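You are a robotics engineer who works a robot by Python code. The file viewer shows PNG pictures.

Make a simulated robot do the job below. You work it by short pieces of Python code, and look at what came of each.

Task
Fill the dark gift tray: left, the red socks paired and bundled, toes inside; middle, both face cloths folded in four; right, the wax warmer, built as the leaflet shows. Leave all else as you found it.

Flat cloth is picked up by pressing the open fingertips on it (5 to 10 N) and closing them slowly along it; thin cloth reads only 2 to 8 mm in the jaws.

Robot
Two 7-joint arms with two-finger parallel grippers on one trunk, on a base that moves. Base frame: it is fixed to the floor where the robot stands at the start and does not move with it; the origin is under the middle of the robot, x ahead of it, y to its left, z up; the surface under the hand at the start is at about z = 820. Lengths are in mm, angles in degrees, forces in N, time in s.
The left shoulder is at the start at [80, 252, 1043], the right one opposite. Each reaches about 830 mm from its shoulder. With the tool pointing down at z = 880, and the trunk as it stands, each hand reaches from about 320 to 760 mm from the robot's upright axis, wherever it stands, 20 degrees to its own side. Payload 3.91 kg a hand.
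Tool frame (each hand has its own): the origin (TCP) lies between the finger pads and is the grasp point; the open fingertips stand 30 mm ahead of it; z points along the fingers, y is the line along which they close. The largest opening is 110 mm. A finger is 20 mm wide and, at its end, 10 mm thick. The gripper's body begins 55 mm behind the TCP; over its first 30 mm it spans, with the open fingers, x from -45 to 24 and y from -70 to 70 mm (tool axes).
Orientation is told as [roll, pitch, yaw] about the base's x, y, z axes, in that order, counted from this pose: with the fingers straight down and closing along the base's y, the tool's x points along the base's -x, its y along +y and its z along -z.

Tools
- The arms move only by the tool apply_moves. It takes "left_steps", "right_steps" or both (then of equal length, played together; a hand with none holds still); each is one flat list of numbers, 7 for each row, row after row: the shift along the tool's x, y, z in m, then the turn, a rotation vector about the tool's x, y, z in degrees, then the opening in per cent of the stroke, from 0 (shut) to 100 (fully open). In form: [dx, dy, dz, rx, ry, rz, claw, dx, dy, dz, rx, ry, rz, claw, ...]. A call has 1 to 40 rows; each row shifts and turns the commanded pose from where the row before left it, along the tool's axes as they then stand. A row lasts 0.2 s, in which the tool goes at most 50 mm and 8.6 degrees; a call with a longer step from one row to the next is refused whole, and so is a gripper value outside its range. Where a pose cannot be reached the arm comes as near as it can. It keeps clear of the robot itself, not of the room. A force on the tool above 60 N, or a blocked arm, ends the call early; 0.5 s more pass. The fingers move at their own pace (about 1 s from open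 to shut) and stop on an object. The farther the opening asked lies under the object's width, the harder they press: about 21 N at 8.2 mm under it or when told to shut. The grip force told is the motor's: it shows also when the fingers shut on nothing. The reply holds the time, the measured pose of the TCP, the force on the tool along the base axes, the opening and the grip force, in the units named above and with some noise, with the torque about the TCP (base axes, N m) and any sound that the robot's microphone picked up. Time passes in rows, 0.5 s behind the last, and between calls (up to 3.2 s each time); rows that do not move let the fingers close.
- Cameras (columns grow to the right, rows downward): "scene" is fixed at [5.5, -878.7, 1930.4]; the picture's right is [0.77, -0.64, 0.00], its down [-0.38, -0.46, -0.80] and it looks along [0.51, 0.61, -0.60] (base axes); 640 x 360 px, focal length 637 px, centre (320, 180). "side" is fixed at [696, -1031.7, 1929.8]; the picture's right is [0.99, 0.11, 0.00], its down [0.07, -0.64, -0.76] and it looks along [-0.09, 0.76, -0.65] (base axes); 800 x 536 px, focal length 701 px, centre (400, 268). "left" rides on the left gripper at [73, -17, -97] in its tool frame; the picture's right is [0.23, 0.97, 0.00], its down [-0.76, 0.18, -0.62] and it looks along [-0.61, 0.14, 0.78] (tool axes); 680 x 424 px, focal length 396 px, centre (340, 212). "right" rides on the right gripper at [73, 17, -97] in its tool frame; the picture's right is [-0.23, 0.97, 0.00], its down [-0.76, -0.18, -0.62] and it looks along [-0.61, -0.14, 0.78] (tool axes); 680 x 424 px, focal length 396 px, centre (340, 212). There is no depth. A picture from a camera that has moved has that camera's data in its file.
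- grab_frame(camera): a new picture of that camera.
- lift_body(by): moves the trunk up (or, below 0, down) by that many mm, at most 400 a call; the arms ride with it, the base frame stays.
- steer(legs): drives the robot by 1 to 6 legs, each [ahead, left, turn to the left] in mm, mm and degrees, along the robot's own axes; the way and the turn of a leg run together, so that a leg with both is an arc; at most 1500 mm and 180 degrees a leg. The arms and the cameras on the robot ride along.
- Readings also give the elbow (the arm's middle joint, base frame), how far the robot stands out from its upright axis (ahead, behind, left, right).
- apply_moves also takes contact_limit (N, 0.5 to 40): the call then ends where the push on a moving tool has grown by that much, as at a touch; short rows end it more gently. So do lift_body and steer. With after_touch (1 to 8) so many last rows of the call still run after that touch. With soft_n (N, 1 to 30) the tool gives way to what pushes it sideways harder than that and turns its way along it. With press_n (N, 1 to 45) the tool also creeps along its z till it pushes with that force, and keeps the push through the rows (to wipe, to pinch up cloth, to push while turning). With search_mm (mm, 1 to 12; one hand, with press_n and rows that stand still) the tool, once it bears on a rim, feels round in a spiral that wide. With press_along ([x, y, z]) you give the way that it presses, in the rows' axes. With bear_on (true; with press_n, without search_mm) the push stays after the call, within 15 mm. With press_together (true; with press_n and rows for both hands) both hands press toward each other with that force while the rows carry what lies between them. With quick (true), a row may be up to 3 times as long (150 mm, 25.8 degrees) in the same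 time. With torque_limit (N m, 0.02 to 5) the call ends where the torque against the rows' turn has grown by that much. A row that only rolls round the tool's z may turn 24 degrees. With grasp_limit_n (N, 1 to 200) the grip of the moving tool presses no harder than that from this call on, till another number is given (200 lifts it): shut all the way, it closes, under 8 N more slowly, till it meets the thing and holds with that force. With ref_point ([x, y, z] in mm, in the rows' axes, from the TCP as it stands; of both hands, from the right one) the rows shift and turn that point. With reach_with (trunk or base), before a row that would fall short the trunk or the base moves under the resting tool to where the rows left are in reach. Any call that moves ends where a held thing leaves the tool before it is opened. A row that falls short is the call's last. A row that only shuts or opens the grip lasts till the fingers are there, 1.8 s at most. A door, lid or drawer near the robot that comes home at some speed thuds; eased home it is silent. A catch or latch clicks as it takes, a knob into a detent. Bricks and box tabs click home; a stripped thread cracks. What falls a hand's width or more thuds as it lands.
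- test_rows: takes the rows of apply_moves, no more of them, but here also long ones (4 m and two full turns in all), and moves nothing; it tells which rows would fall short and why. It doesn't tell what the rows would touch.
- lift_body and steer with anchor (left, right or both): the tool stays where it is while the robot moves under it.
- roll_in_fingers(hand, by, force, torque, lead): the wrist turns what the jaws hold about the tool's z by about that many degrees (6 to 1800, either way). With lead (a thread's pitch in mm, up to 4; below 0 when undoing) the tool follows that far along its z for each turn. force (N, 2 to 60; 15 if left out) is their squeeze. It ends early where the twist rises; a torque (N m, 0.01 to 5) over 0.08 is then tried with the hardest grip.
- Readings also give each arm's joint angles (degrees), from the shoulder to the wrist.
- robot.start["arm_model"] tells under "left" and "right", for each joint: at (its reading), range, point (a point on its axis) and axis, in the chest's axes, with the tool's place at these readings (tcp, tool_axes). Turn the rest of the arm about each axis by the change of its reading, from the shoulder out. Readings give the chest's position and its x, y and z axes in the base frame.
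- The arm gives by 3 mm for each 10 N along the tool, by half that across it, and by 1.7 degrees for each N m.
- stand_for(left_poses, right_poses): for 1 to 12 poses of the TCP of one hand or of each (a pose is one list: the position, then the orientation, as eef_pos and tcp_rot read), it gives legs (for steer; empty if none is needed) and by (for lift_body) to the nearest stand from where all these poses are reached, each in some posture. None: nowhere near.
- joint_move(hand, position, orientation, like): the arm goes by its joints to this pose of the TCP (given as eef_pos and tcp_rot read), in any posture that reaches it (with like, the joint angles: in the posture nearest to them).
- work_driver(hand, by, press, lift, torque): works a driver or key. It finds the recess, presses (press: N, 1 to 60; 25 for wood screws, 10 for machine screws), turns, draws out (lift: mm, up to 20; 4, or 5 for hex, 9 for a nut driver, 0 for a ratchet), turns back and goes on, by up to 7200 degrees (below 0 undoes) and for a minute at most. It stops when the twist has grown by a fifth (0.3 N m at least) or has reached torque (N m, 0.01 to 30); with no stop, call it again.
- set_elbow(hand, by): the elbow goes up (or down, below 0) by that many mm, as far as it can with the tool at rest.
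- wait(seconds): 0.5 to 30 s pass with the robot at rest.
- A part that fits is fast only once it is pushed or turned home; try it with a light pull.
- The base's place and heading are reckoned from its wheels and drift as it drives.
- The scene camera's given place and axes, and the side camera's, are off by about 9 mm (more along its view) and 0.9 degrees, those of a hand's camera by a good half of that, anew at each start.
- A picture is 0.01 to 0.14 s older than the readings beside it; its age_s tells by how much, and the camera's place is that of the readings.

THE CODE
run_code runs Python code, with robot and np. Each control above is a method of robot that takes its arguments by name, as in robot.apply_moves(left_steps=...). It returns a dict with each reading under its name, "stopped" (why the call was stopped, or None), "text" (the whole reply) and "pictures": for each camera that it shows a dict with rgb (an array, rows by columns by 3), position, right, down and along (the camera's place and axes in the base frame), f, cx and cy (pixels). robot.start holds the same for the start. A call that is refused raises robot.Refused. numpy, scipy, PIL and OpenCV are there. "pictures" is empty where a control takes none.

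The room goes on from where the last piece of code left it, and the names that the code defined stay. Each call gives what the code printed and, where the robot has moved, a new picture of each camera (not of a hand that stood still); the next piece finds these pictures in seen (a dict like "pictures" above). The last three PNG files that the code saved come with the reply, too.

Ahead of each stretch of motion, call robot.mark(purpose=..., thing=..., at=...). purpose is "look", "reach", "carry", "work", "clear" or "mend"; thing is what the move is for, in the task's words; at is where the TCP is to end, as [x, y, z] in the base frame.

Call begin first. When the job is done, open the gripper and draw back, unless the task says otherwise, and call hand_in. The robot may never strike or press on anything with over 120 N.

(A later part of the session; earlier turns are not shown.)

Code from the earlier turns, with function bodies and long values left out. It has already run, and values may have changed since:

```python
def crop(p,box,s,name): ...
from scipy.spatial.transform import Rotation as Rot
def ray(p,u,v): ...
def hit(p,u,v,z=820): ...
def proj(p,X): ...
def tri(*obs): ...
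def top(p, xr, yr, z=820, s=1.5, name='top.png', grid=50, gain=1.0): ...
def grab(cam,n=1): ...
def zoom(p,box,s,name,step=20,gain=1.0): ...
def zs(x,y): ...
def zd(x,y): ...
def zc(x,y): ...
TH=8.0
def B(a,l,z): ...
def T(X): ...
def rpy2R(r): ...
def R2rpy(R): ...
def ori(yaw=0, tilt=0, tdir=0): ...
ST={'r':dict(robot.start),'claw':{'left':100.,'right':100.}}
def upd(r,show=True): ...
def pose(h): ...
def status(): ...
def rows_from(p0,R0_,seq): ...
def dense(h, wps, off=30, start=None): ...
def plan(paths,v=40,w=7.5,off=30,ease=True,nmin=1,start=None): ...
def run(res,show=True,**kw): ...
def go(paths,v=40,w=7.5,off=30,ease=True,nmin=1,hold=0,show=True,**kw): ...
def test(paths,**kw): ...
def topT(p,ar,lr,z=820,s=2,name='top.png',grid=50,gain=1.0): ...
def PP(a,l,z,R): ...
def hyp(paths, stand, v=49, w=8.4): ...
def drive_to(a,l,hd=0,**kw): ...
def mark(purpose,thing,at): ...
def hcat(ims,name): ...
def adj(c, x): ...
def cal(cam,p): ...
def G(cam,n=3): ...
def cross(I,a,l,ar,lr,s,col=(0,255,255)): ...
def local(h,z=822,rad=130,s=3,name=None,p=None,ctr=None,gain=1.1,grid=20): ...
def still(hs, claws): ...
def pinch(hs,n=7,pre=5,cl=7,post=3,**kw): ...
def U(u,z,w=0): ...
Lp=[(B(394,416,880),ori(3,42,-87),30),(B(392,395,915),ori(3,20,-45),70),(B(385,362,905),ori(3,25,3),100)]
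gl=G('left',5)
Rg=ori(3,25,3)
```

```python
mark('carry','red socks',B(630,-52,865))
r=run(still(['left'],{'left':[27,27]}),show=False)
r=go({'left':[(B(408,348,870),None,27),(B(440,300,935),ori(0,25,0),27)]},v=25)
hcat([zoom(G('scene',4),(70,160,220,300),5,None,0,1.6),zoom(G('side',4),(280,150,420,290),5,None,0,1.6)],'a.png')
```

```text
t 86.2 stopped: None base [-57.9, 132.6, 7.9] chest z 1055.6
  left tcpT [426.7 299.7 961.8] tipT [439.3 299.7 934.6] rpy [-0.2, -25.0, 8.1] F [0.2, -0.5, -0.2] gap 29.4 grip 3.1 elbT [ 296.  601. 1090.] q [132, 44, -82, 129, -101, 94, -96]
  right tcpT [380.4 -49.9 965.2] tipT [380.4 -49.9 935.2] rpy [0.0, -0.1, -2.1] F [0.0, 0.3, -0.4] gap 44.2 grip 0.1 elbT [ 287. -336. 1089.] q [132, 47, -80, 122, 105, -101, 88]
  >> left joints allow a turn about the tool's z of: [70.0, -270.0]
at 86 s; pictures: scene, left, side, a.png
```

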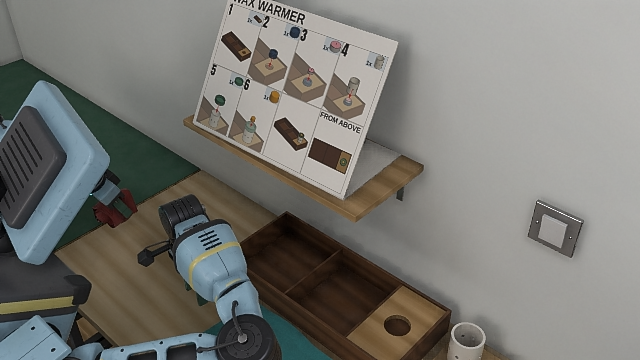

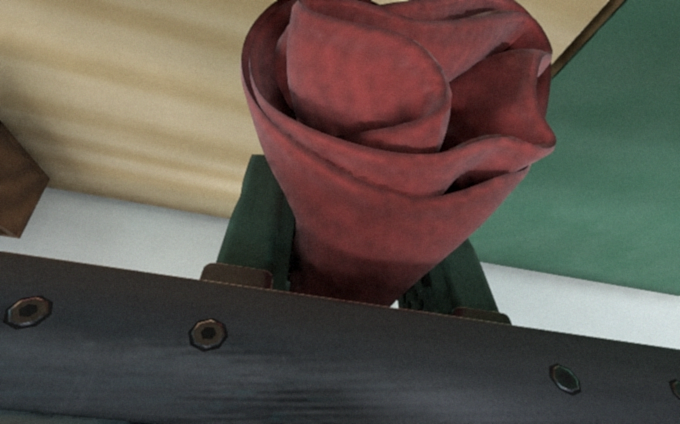

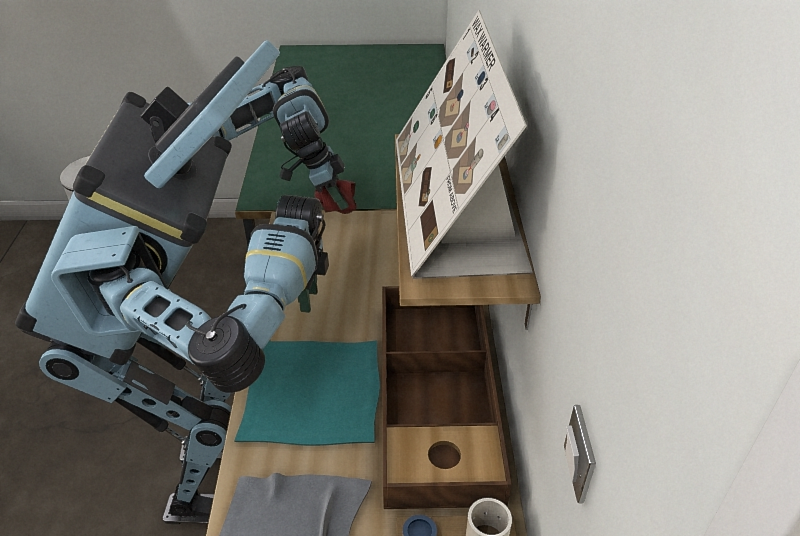

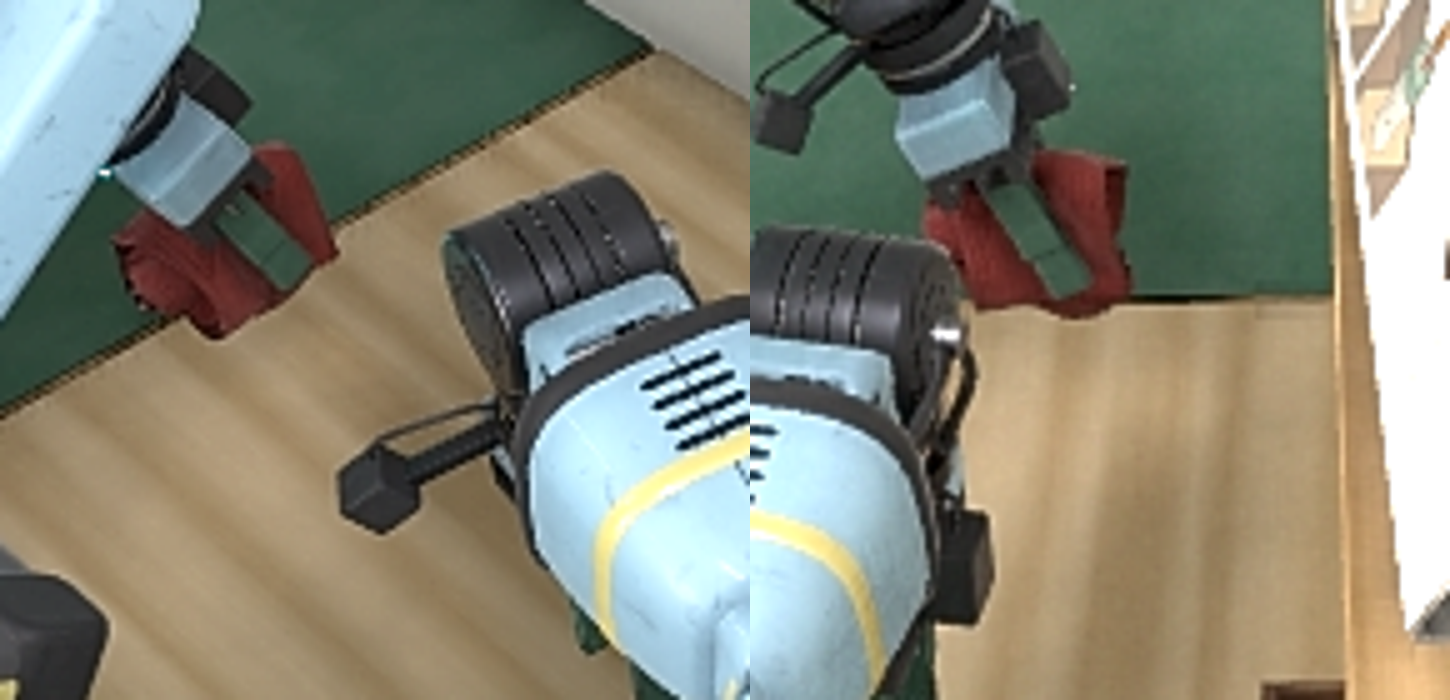

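```python
def hyp2(paths,stand):
    bx,by,bh=ST['r']['robot x, y, heading']
    Rn=Rot.from_euler('z',bh,degrees=True).as_matrix();Rh=Rot.from_euler('z',stand[2]+TH,degrees=True).as_matrix()
    M=Rn@Rh.T;o=B(stand[0],stand[1],0);kw={}
    for h,wp in paths.items():
        p,R=pose(h);seq=[(M@(q-30*Q[:,2]-o)+[bx,by,0],M@Q,50) for q,Q,c in wp]
        kw[h+'_steps']=rows_from(p,R,seq)
    print(stand,robot.test_rows(**kw)['text'])
L=[(B(600,-52,920),ori(0,25,0),0),(B(642,-52,835),ori(0,25,0),0),(B(510,-75,900),ori(0),0),(B(510,-75,825),ori(0),0),(B(510,-185,940),ori(0,8,90),0),(B(510,-300,835),ori(0,15,90),0)]
Rr=[(B(340,-375,935),ori(0),0),(B(340,-375,935),ori(0),0),(B(275,-70,900),ori(0),0),(B(275,-70,825),ori(0),0),(B(275,-185,940),ori(0,8,90),0),(B(275,-300,835),ori(0,20,90),0)]
for s in [(-50,-185,0),(-70,-185,0),(-90,-185,0),(-90,-230,0),(-110,-200,0)]:
    hyp2({'left':L,'right':Rr},s)
for s in [(-70,-185,0),(-90,-185,0)]:
  for y in (90,-90):
    hyp2({'right':[(B(390,-250,900),ori(y),0),(B(390,-250,825),ori(y),0),(B(480,-240,1030),ori(y,30,0),0),(B(590,-238,1030),ori(y,45,0),0),(B(700,-238,840),ori(y,40,0),0)]},s)
```

```text
(-50, -185, 0) left hand would fall short: row 6 (row 6: the arm would meet the robot's body; short by 70.0 mm and 3.0 degrees; no clear posture reaches the last pose from here; it does with the base 0.0 mm ahead and -100.0 to the left; it does with the tool turned by [-9.0, -12.0, -3.0] degrees about the base axes; with reach_with the robot looks for a place from which the rows are in reach)
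right hand would fall short: row 6 (row 6: joint 4 at its end (1 is at the shoulder); short by 16.0 mm and 1.0 degrees; the last pose is in reach with the trunk moved by 50.0 mm; with reach_with the robot looks for a place from which the rows are in reach)
(-70, -185, 0) left hand would fall short: row 6 (row 6: the arm would meet the robot's body; short by 84.0 mm and 4.0 degrees; no clear posture reaches the last pose from here; it does with the base 0.0 mm ahead and -100.0 to the left; it does with the tool turned by [-30.0, -4.0, 0.0] degrees about the base axes; with reach_with the robot looks for a place from which the rows are in reach)
(-90, -185, 0) left hand would fall short: row 6 (row 6: the arm would meet the robot's body; short by 103.0 mm and 5.0 degrees; no clear posture reaches the last pose from here; it does with the base 71.0 mm ahead and -71.0 to the left; it does with the tool turned by [-18.0, -23.0, -6.0] degrees about the base axes; with reach_with the robot looks for a place from which the rows are in reach)
(-90, -230, 0) left hand would fall short: row 6 (row 6: the arm would meet the robot's body; short by 46.0 mm and 2.0 degrees; no clear posture reaches the last pose from here; it does with the base 100.0 mm ahead and 0.0 to the left; it does with the tool turned by [-9.0, -12.0, -3.0] degrees about the base axes; with reach_with the robot looks for a place from which the rows are in reach)
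(-110, -200, 0) left hand would fall short: row 6 (row 6: the arm would meet the robot's body; short by 109.0 mm and 5.0 degrees; no clear posture reaches the last pose from here; it does with the base 71.0 mm ahead and -71.0 to the left; it does with the tool turned by [-18.0, -23.0, -6.0] degrees about the base axes; with reach_with the robot looks for a place from which the rows are in reach)
(-70, -185, 0) every row is in reach
(-70, -185, 0) every row is in reach
(-90, -185, 0) every row is in reach
(-90, -185, 0) every row is in reach
at 86 s; pictures: scene, side
```

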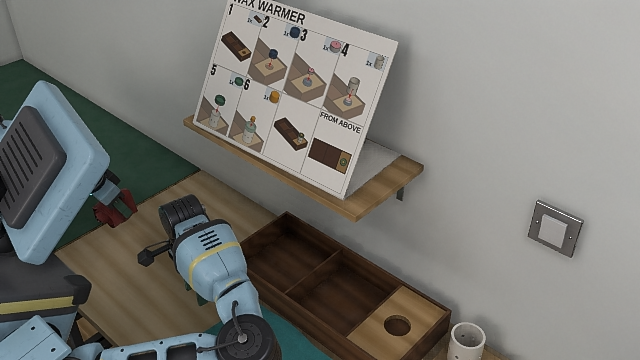

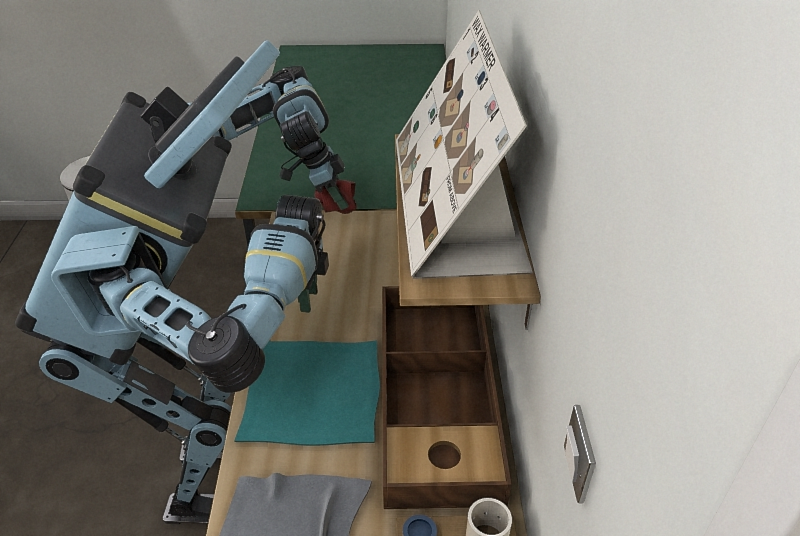

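```python
L0_=[(B(600,-52,920),ori(0,25,0),0),(B(642,-52,835),ori(0,25,0),0)]
R0_=[(B(340,-450,935),ori(0),0)]*2
def foldpath(a,l0,l1,tilt,yaw=0):
    d=90 if l1<l0 else -90
    return [(B(a,l0,900),ori(yaw),0),(B(a,l0,825),ori(yaw),0),(B(a,(l0+l1)/2,940),ori(yaw,tilt/3,d),0),(B(a,l1,835),ori(yaw,tilt,d),0)]
print('L far, left->right')
for s in [(-60,-260,0),(-70,-280,0),(-60,-240,-10),(-80,-240,-10)]:
    hyp2({'left':L0_+foldpath(510,-75,-300,8),'right':R0_+foldpath(275,-70,-300,15)},s)
print('R far, left->right')
for s in [(-60,-185,0),(-70,-220,0)]:
    hyp2({'left':L0_+foldpath(275,-75,-300,5),'right':R0_+foldpath(510,-70,-300,15)},s)
print('far->near')
def fp2(l,a0,a1,yaw,tilt):
    d=0 if a1<a0 else 180
    return [(B(a0,l,900),ori(yaw),0),(B(a0,l,825),ori(yaw),0),(B((a0+a1)/2,l,940),ori(yaw,tilt/3,d),0),(B(a1,l,835),ori(yaw,tilt,d),0)]
for s in [(-70,-185,0),(-100,-185,0)]:
    hyp2({'left':L0_+fp2(-72,505,272,90,10),'right':R0_+fp2(-300,505,272,90,10)},s)
    hyp2({'left':L0_+fp2(-72,272,510,90,10),'right':R0_+fp2(-300,272,510,90,10)},s)
```

```text
L far, left->right
(-60, -260, 0) right hand would fall short: row 3, 4 (row 3: the arm would meet the robot's body; short by 42.0 mm and 0.0 degrees; another posture of the arm reaches the last pose; with reach_with the robot looks for a place from which the rows are in reach)
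(-70, -280, 0) right hand would fall short: row 3, 4, 5 (row 3: the arm would meet the robot's body; short by 61.0 mm and 0.0 degrees; another posture of the arm reaches the last pose; with reach_with the robot looks for a place from which the rows are in reach)
(-60, -240, -10) right hand would fall short: row 3, 4, 5 (row 3: the arm would meet the robot's body; short by 85.0 mm and 0.0 degrees; another posture of the arm reaches the last pose; with reach_with the robot looks for a place from which the rows are in reach)
(-80, -240, -10) right hand would fall short: row 3, 4, 5 (row 3: the arm would meet the robot's body; short by 83.0 mm and 0.0 degrees; another posture of the arm reaches the last pose; with reach_with the robot looks for a place from which the rows are in reach)
R far, left->right
(-60, -185, 0) right hand would fall short: row 3 (row 3: the arm would meet the robot's body; short by 9.0 mm and 0.0 degrees; another posture of the arm reaches the last pose; with reach_with the robot looks for a place from which the rows are in reach)
(-70, -220, 0) right hand would fall short: row 3, 4, 5 (row 3: the arm would meet the robot's body; short by 45.0 mm and 0.0 degrees; another posture of the arm reaches the last pose; with reach_with the robot looks for a place from which the rows are in reach)
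far->near
(-70, -185, 0) every row is in reach
(-70, -185, 0) every row is in reach
(-100, -185, 0) every row is in reach
(-100, -185, 0) every row is in reach
at 86 s; pictures: scene, side
```

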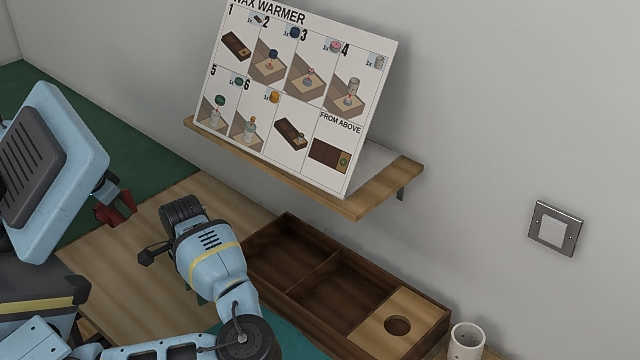

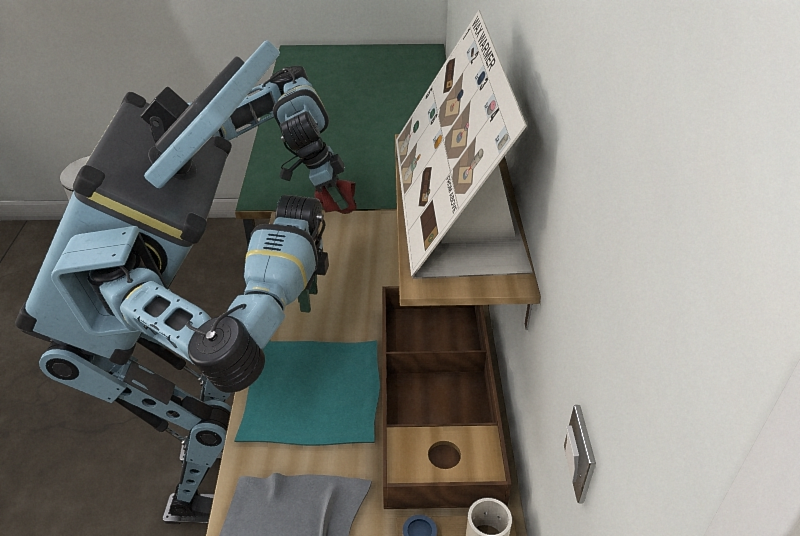

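```python
r=drive_to(-70,-185)
hcat([topT(G('right',4),(220,720),(-720,-220),z=820,s=1.7,name=None,gain=1.3),topT(G('side',4),(220,780),(-420,80),z=822,s=1.5,name=None,gain=1.4)],'a.png')
```

```text
leg [-3.080e+01 -3.244e+02  1.000e-01]
t 91.5 stopped: None base [-41.6, -192.2, 8.3] chest z 1055.6
  left tcpT [397.  -20.6 961.6] tipT [409.7 -20.6 934.4] rpy [-0.3, -25.1, 8.3] F [0.1, -0.5, 0.1] gap 29.4 grip 2.4 elbT [ 267.  281. 1090.] q [132, 44, -82, 129, -101, 94, -96]
  right tcpT [ 351.8 -370.3  965.4] tipT [ 351.8 -370.3  935.4] rpy [0.0, -0.1, -1.9] F [0.0, 0.4, -0.5] gap 44.2 grip 0.0 elbT [ 260. -657. 1090.] q [132, 47, -80, 122, 105, -101, 88]
at 91 s; pictures: scene, right, left, side, a.png
```

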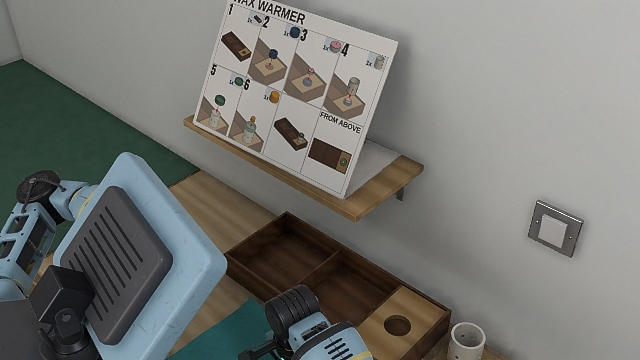

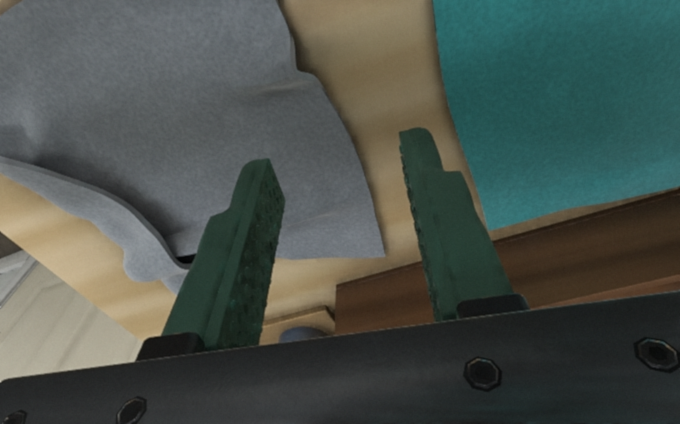

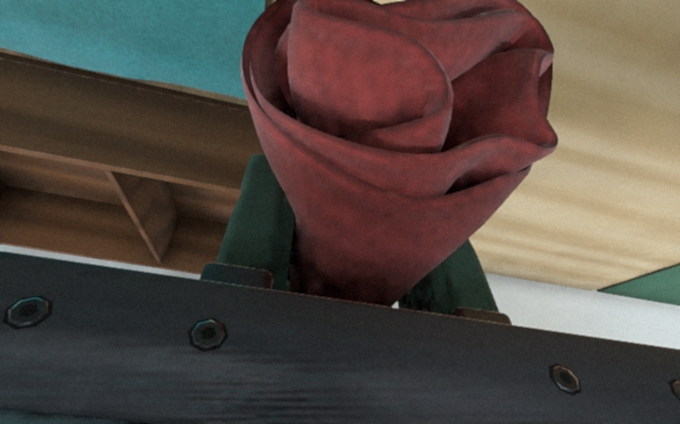

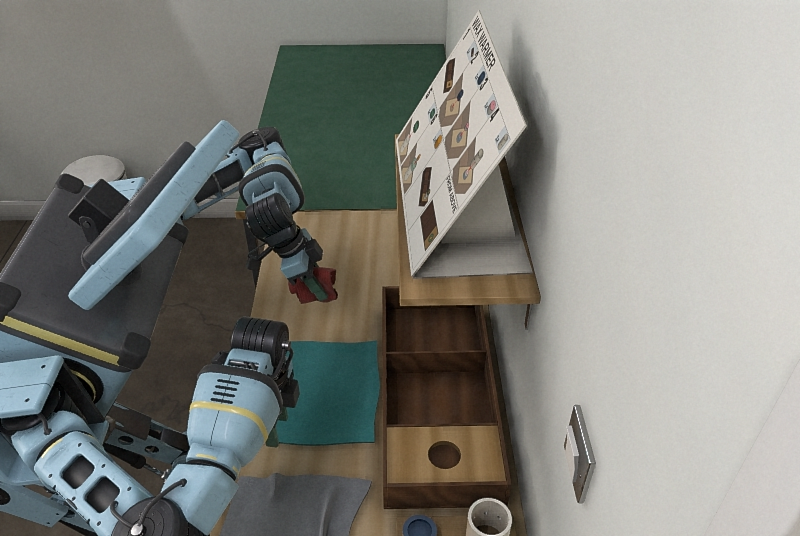

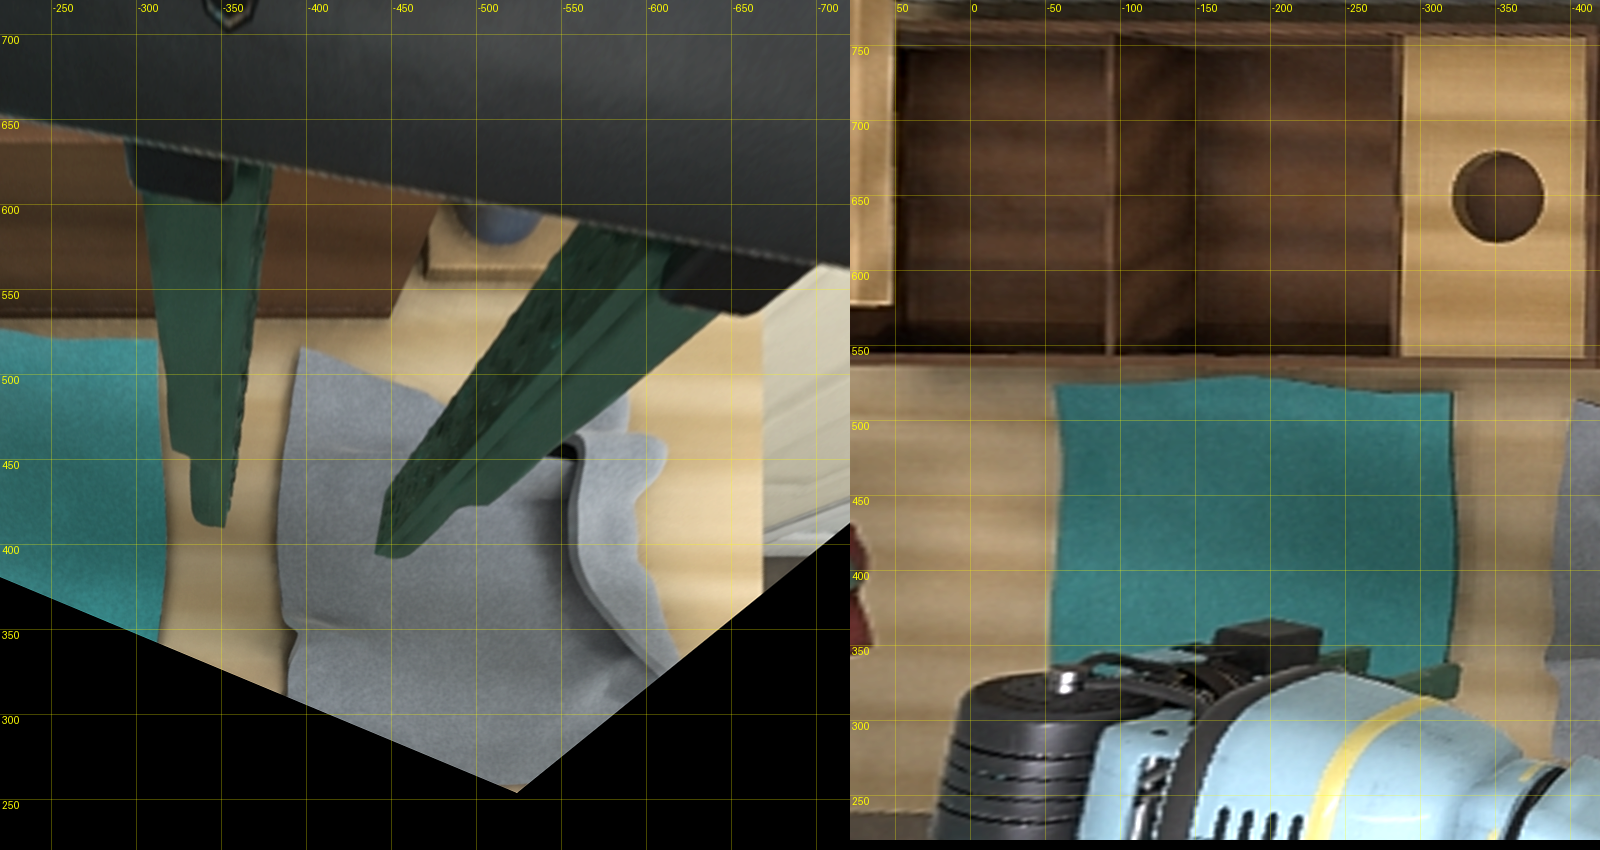

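```python
gl=G('left',4)
for z in (885,890,895): print(z,T(hit(gl,112,171,z)).round(0),T(hit(gl,160,263,z)).round(0))
print('tray foot',T(hit(gl,100,73,822)).round(0))
Rg=ori(0,25,0)
Lp=[(B(510,-52,932),Rg,27),(B(600,-58,922),Rg,27),(B(638,-58,895),Rg,27),(B(645,-58,862),Rg,27)]
test({'left':Lp})
r=go({'left':Lp},v=32)
```

```text
885 [ 559. -158.  885.] [ 775. -167.  885.]
890 [ 549. -154.  890.] [ 756. -162.  890.]
895 [ 539. -149.  895.] [ 738. -157.  895.]
tray foot [ 537. -181.  822.]
every row is in reach
t 94.1 stopped: None base [-41.6, -192.5, 8.3] chest z 1055.7
  left tcpT [632.3 -57.9 889.2] tipT [645.  -57.8 862. ] rpy [0.0, -25.0, 8.2] F [0.2, -0.3, -0.3] gap 29.4 grip 2.2 elbT [ 334.  159. 1046.] q [123, 21, -87, 72, -111, 77, -128]
  right tcpT [ 351.9 -370.8  965.6] tipT [ 352.  -370.8  935.6] rpy [0.0, -0.1, -1.9] F [0.1, 0.3, -0.4] gap 44.2 grip 0.0 elbT [ 260. -659. 1090.] q [132, 47, -80, 122, 105, -101, 88]
  >> left joints allow a turn about the tool's z of: [40.0, -320.0]
at 94 s; pictures: scene, left, side
```

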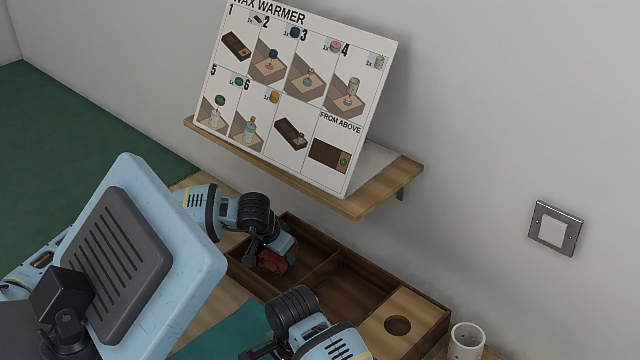

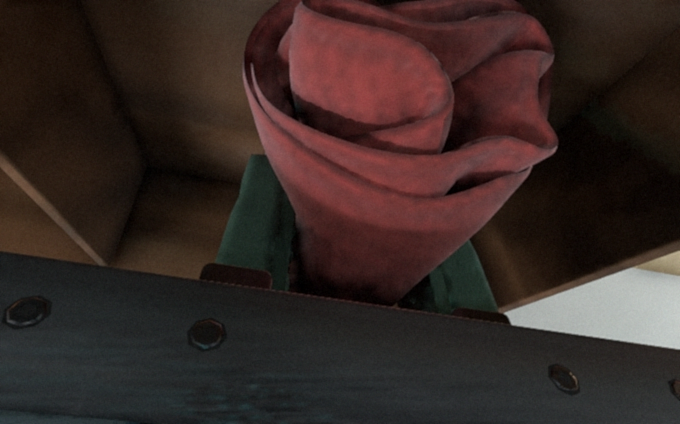

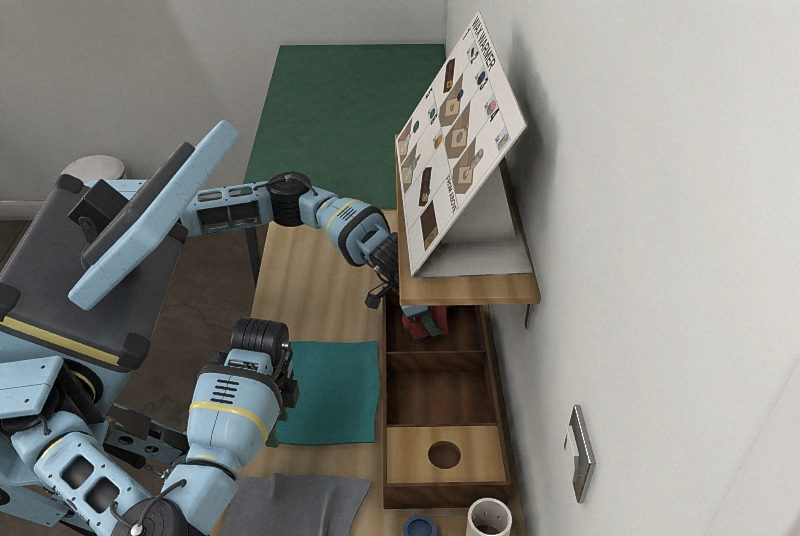

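```python
r=go({'left':[(B(645,-58,838),Rg,27)]},v=6,ease=False,contact_limit=2.5)
```

```text
t 96.0 stopped: stopped in row 5 (left hand): the force on the tool changed by as much as was asked; the commanded pose now lies on the row's line, as far along as the tool got base [-41.6, -192.5, 8.3] chest z 1055.7
  left tcpT [632.8 -58.1 866.7] tipT [645.4 -58.1 839.5] rpy [0.1, -25.0, 7.7] F [0.4, -0.6, 1.4] gap 29.4 grip 2.7 elbT [ 333.  159. 1035.] q [121, 21, -88, 72, -112, 75, -128]
  right tcpT [ 351.8 -370.9  965.6] tipT [ 351.9 -370.9  935.6] rpy [0.0, -0.1, -1.9] F [0.0, 0.3, -0.4] gap 44.2 grip 0.1 elbT [ 260. -659. 1090.] q [132, 47, -80, 122, 105, -101, 88]
  >> left joints allow a turn about the tool's z of: [40.0, -320.0]
  >> stopped in row 5 (left hand): the force on the tool changed by as much as was asked; the commanded pose now lies on the row's line, as far along as the tool got
at 96 s; pictures: scene, left, side
```

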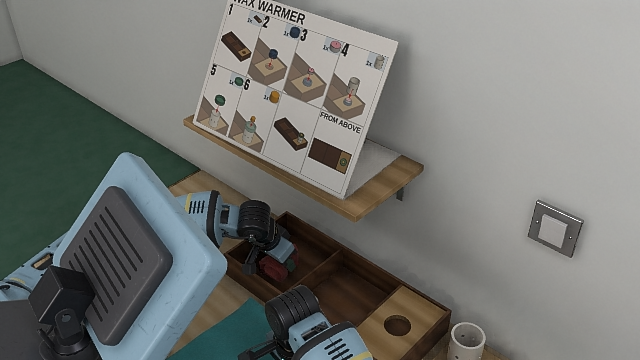

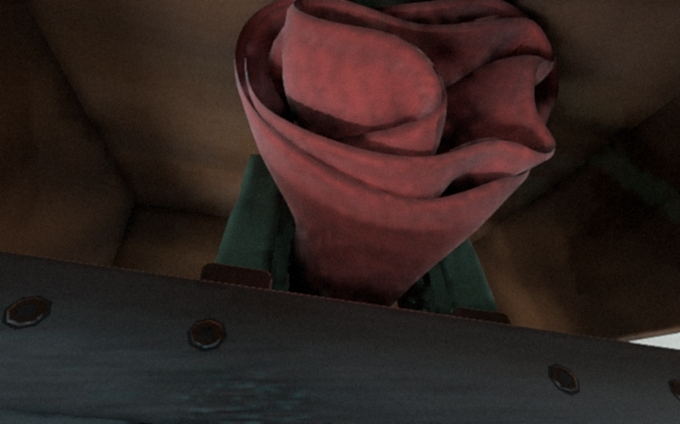

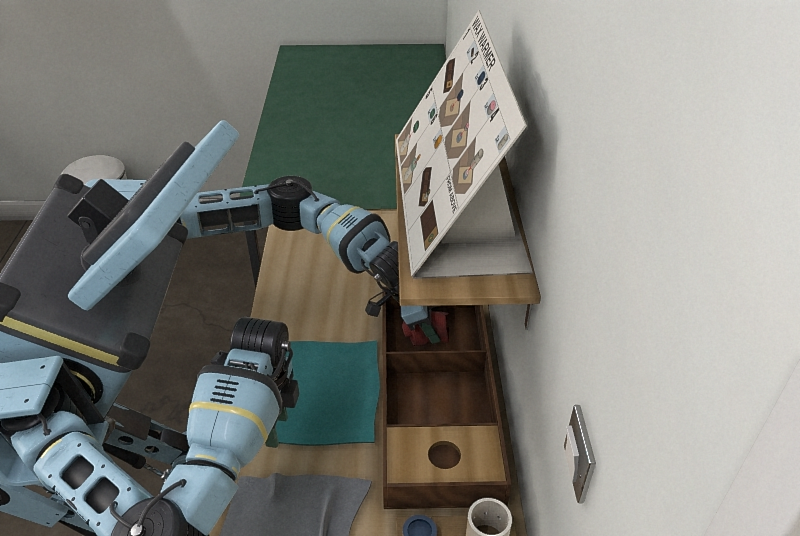

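```python
mark('clear','red socks',B(540,-58,955))
r=run(plan({'left':[(B(645,-58,841),Rg,50),(B(645,-58,843),Rg,100)]},v=1,ease=False,nmin=6),show=False)
g1=G('left',3)
r=go({'left':[(B(630,-58,885),Rg,100),(B(598,-58,922),ori(0,22,0),100),(B(555,-58,928),ori(0,12,0),100)]},v=28)
hcat([zoom(g1,(100,0,680,320),1.4,None,0,1.5),zoom(G('left',4),(100,0,680,320),1.4,None,0,1.5)],'a.png')
hcat([zoom(G('scene',5),(215,200,345,310),6,None,0,1.8),zoom(G('side',5),(375,280,495,380),6,None,0,1.8)],'b.png')
```

```text
t 104.4 stopped: None base [-41.6, -192.5, 8.3] chest z 1055.7
  left tcpT [549.1 -58.  957.6] tipT [555.4 -58.  928.3] rpy [0.0, -12.1, 8.0] F [0.3, 0.0, 0.2] gap 109.8 grip 0.1 elbT [ 324.  182. 1081.] q [129, 25, -82, 82, -96, 95, -123]
  right tcpT [ 351.9 -370.9  965.5] tipT [ 352.  -370.9  935.5] rpy [0.0, -0.1, -1.9] F [0.1, 0.2, -0.6] gap 44.2 grip 0.1 elbT [ 260. -659. 1090.] q [132, 47, -80, 122, 105, -101, 88]
  >> left joints allow a turn about the tool's z of: [40.0, -300.0]
at 104 s; pictures: scene, left, side, a.png, b.png
```

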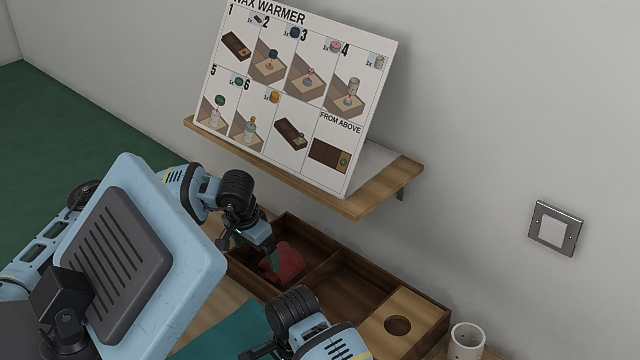

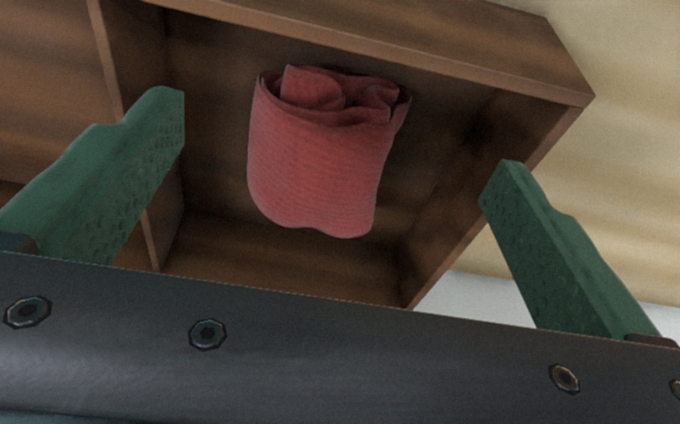

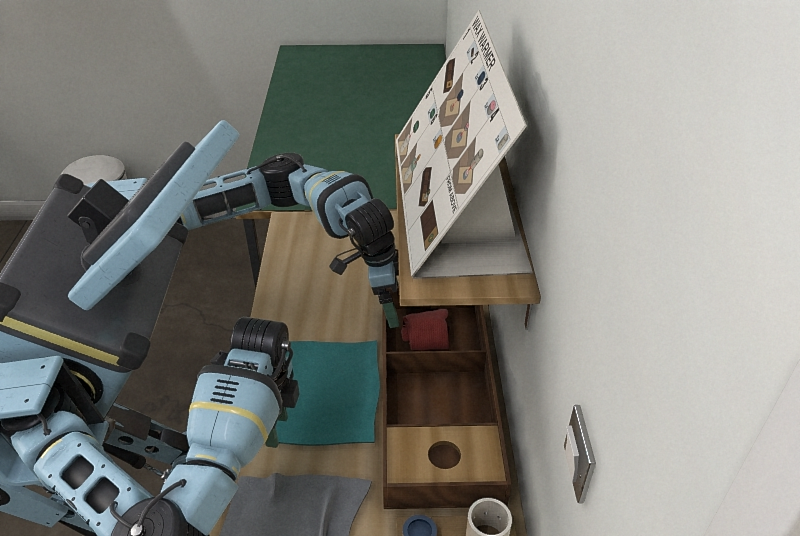

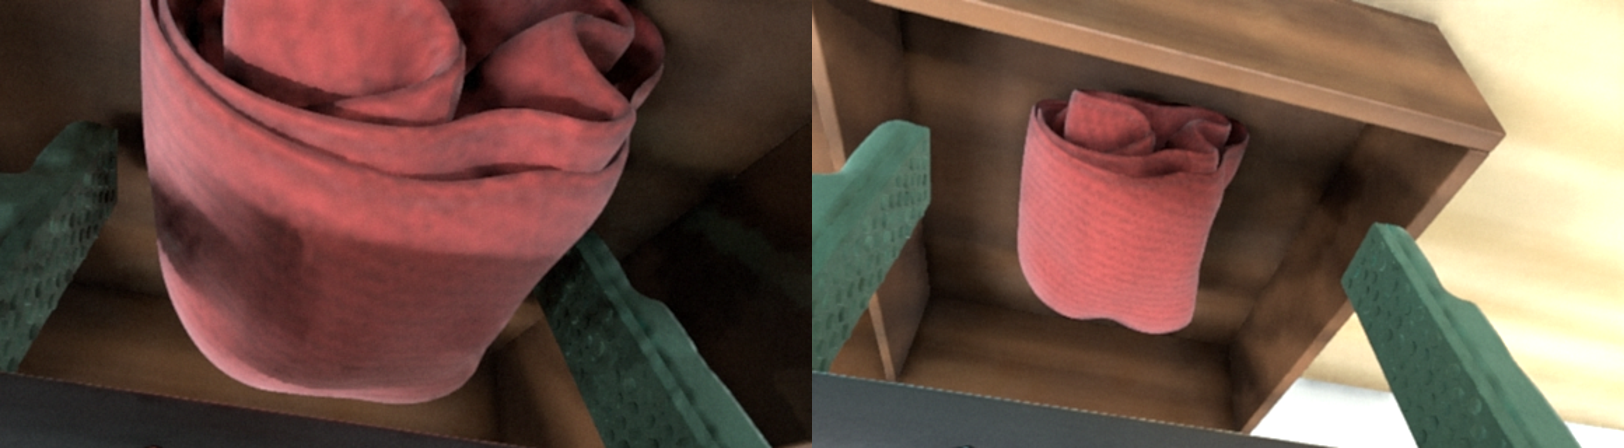

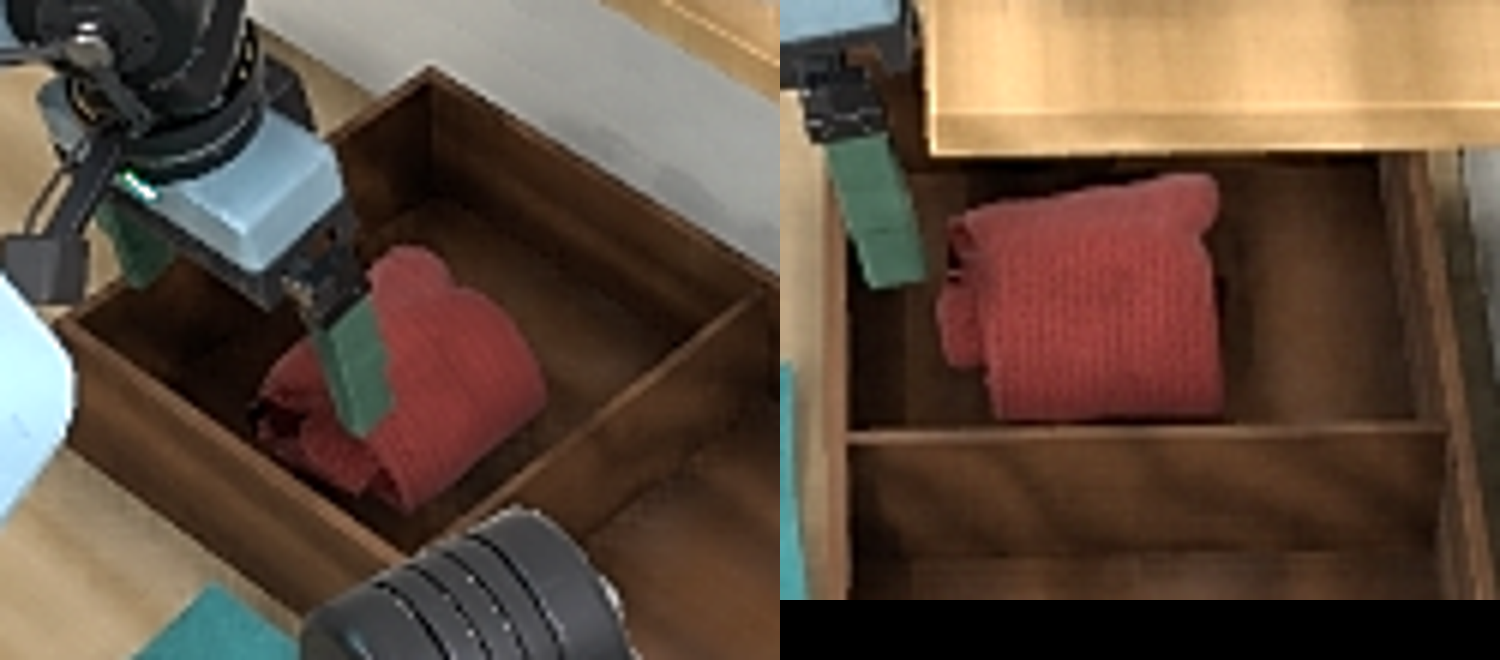

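```python
C26=26/110*100
Lp=[(B(450,-60,925),ori(30),70),(B(340,-66,905),ori(70),40),(B(284,-70,875),ori(90),C26)]
Rp=[(B(335,-350,925),ori(25),40),(B(295,-318,900),ori(70),30),(B(275,-298,870),ori(90),C26)]
test({'left':Lp,'right':Rp})
mark('reach','face cloths',B(284,-70,855))
r=go({'left':Lp,'right':Rp},v=40)
gl,gr=G('left',4),G('right',4)
hcat([local('left',826,p=gl,rad=100,s=4),local('right',821,p=gr,rad=100,s=4)],'a.png')
```

```text
every row is in reach
t 107.9 stopped: None base [-41.6, -192.5, 8.3] chest z 1055.3
  left tcpT [283.9 -69.4 904.8] tipT [284.  -69.4 874.8] rpy [-0.2, 0.1, 97.8] F [0.3, 0.0, 0.1] gap 26.2 grip 0.1 elbT [ 300.  237. 1064.] q [127, 36, -83, 134, -82, 95, 8]
  right tcpT [ 274.8 -298.   900.2] tipT [ 274.7 -298.   870.2] rpy [0.1, 0.0, 98.0] F [0.4, 0.2, -0.2] gap 26.2 grip 0.1 elbT [ 304. -602. 1043.] q [122, 35, -79, 136, 97, -98, 11]
  >> left joints allow a turn about the tool's z of: [180.0, -160.0]
  >> right joints allow a turn about the tool's z of: [160.0, -180.0]
at 108 s; pictures: scene, right, left, side, a.png
```

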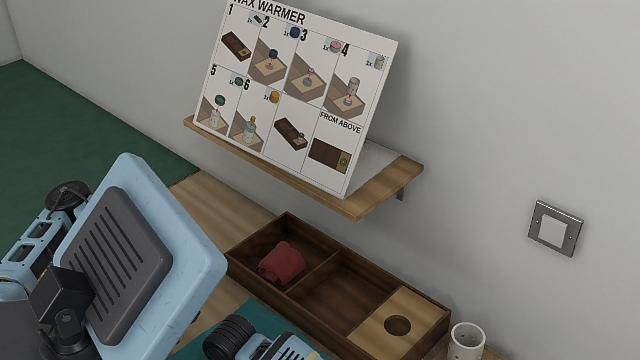

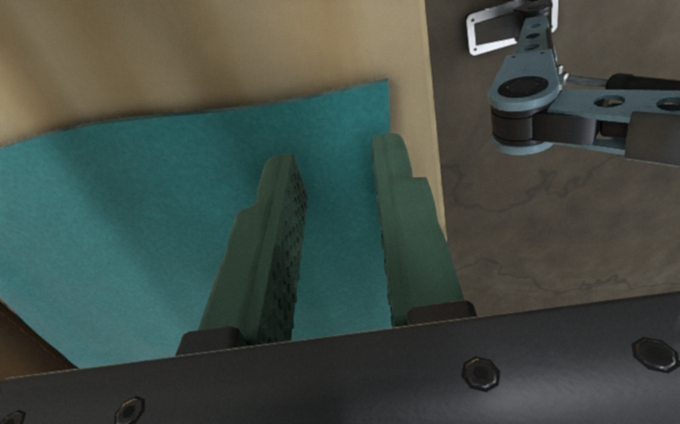

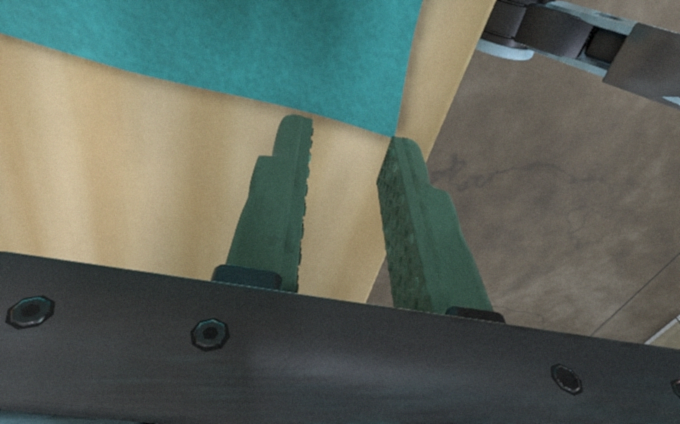

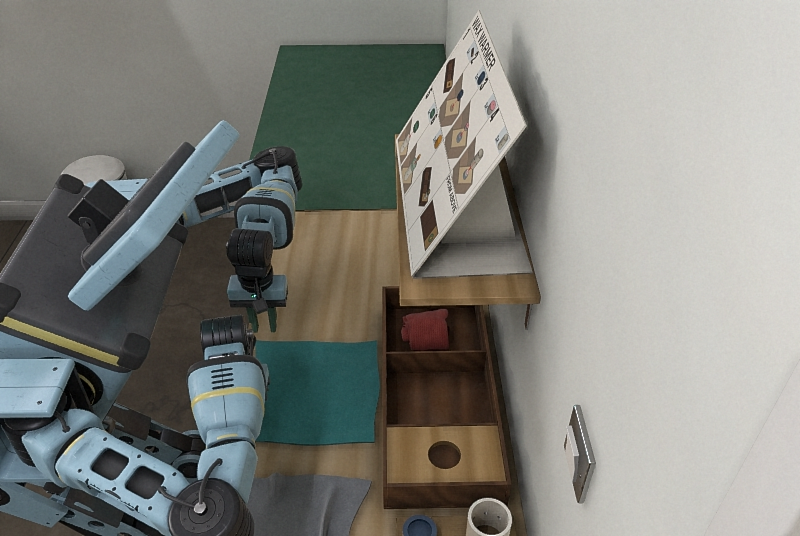

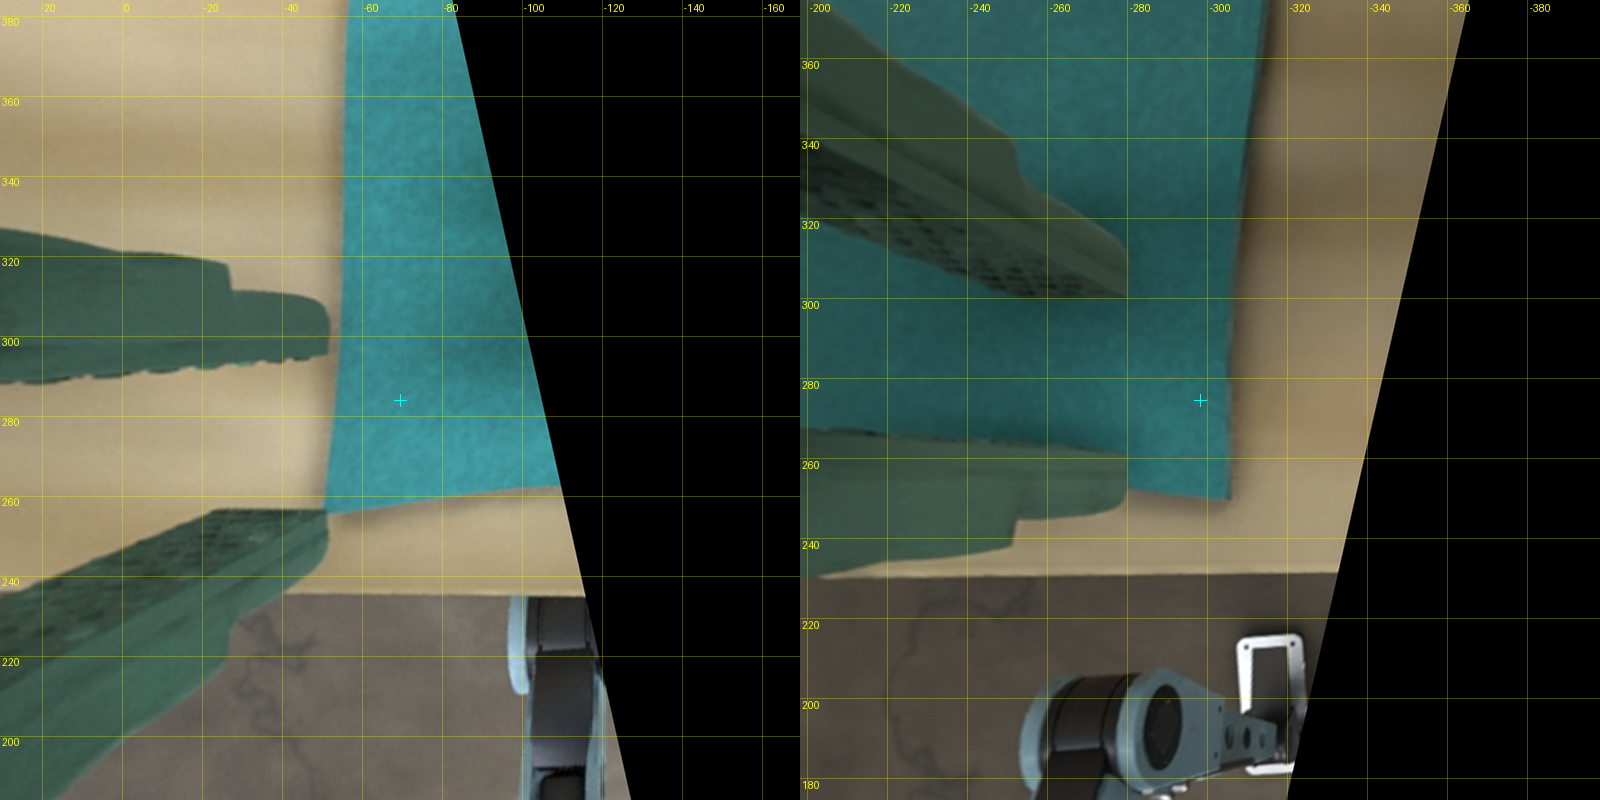

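```python
C30=30/110*100
r=go({'left':[(B(282.5,-70,831),ori(90),C30)],'right':[(B(276,-287,826),ori(90),C30)]},v=25,show=False)
cs=[C30]*5+[C30*.6,C30*.25,0,0,0]
r=run(still(['left','right'],{'left':cs,'right':cs}),press_n=7)
```

```text
t 116.7 stopped: None base [-41.6, -192.5, 8.3] chest z 1055.9
  left tcpT [281.9 -70.6 856. ] tipT [282.  -70.8 826. ] rpy [-0.1, 0.3, 98.3] F [1.5, -1.3, 6.9] gap 6.4 grip 4.8 elbT [ 300.  238. 1037.] q [122, 36, -88, 135, -90, 92, 9]
  right tcpT [ 276.  -286.7  853.6] tipT [ 276.1 -286.6  823.6] rpy [-0.3, -0.2, 97.9] F [-1.0, 1.4, 7.0] gap 4.5 grip 15.7 elbT [ 308. -593. 1014.] q [117, 33, -84, 135, 88, -96, 12]
  >> left joints allow a turn about the tool's z of: [180.0, -160.0]
  >> right joints allow a turn about the tool's z of: [160.0, -180.0]
at 117 s; pictures: scene, right, left, side
```

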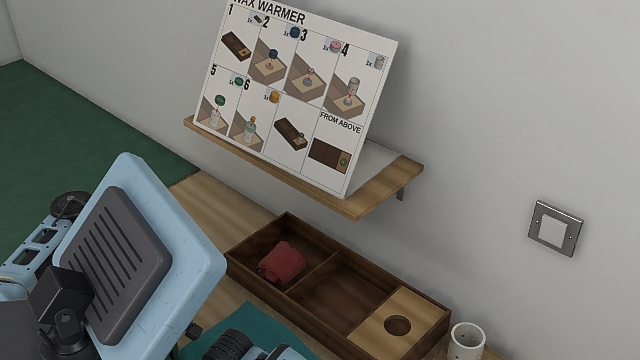

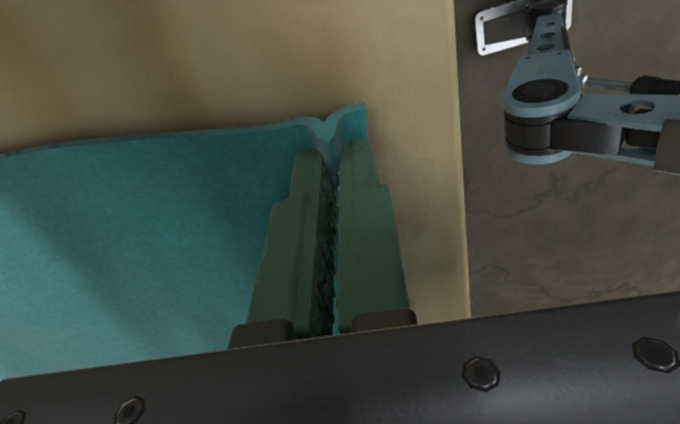

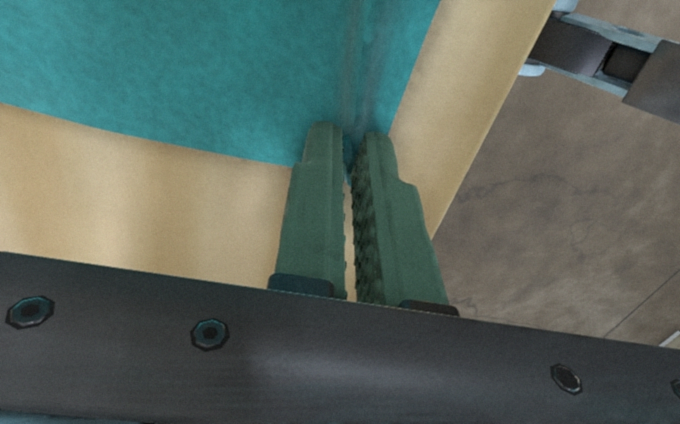

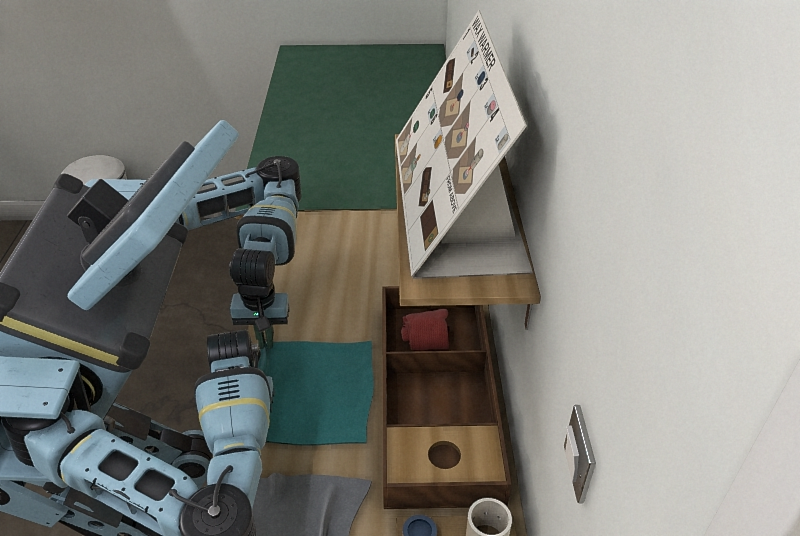

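```python
def arc(a0,a1,l0,l1,z0,z1,R,k=0.93):
    c=(a0+a1)/2;rad=abs(a1-a0)/2;out=[]
    for th in (25,55,90,125,155,180):
        f=(1-np.cos(np.radians(th)))/2
        out.append((B(a0+(a1-a0)*f,l0+(l1-l0)*f,z0+(z1-z0)*th/180+k*rad*np.sin(np.radians(th))),R,0))
    return out
mark('work','face cloths',B(474,-74,868))
Lp=arc(282,474,-70,-74,828,840,ori(90));Rp=arc(276,469,-287,-292,826,837,ori(90))
r=go({'left':Lp,'right':Rp},v=20)
gl,gr=G('left',4),G('right',4)
hcat([local('left',827,p=gl,rad=100,s=4),local('right',824,p=gr,rad=100,s=4)],'a.png')
topT(G('side',4),(230,560),(-360,0),z=824,s=3,name='b.png',gain=1.4)
```

```text
t 120.5 stopped: None base [-41.7, -192.5, 8.3] chest z 1056.1
  left tcpT [473.8 -74.6 866.3] tipT [473.8 -74.6 836.3] rpy [0.1, 0.1, 97.7] F [-0.5, -2.6, 2.6] gap 2.9 grip 21.4 elbT [ 322.  193. 1040.] q [122, 27, -86, 93, -91, 93, -24]
  right tcpT [ 469.  -291.2  864. ] tipT [ 469.  -291.3  834. ] rpy [0.0, 0.2, 98.4] F [-0.6, 2.4, 0.5] gap 4.5 grip 16.3 elbT [ 323. -561. 1032.] q [120, 27, -85, 95, 88, -94, -23]
  >> left joints allow a turn about the tool's z of: [140.0, -190.0]
  >> right joints allow a turn about the tool's z of: [190.0, -140.0]
at 121 s; pictures: scene, right, left, side, a.png, b.png
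```

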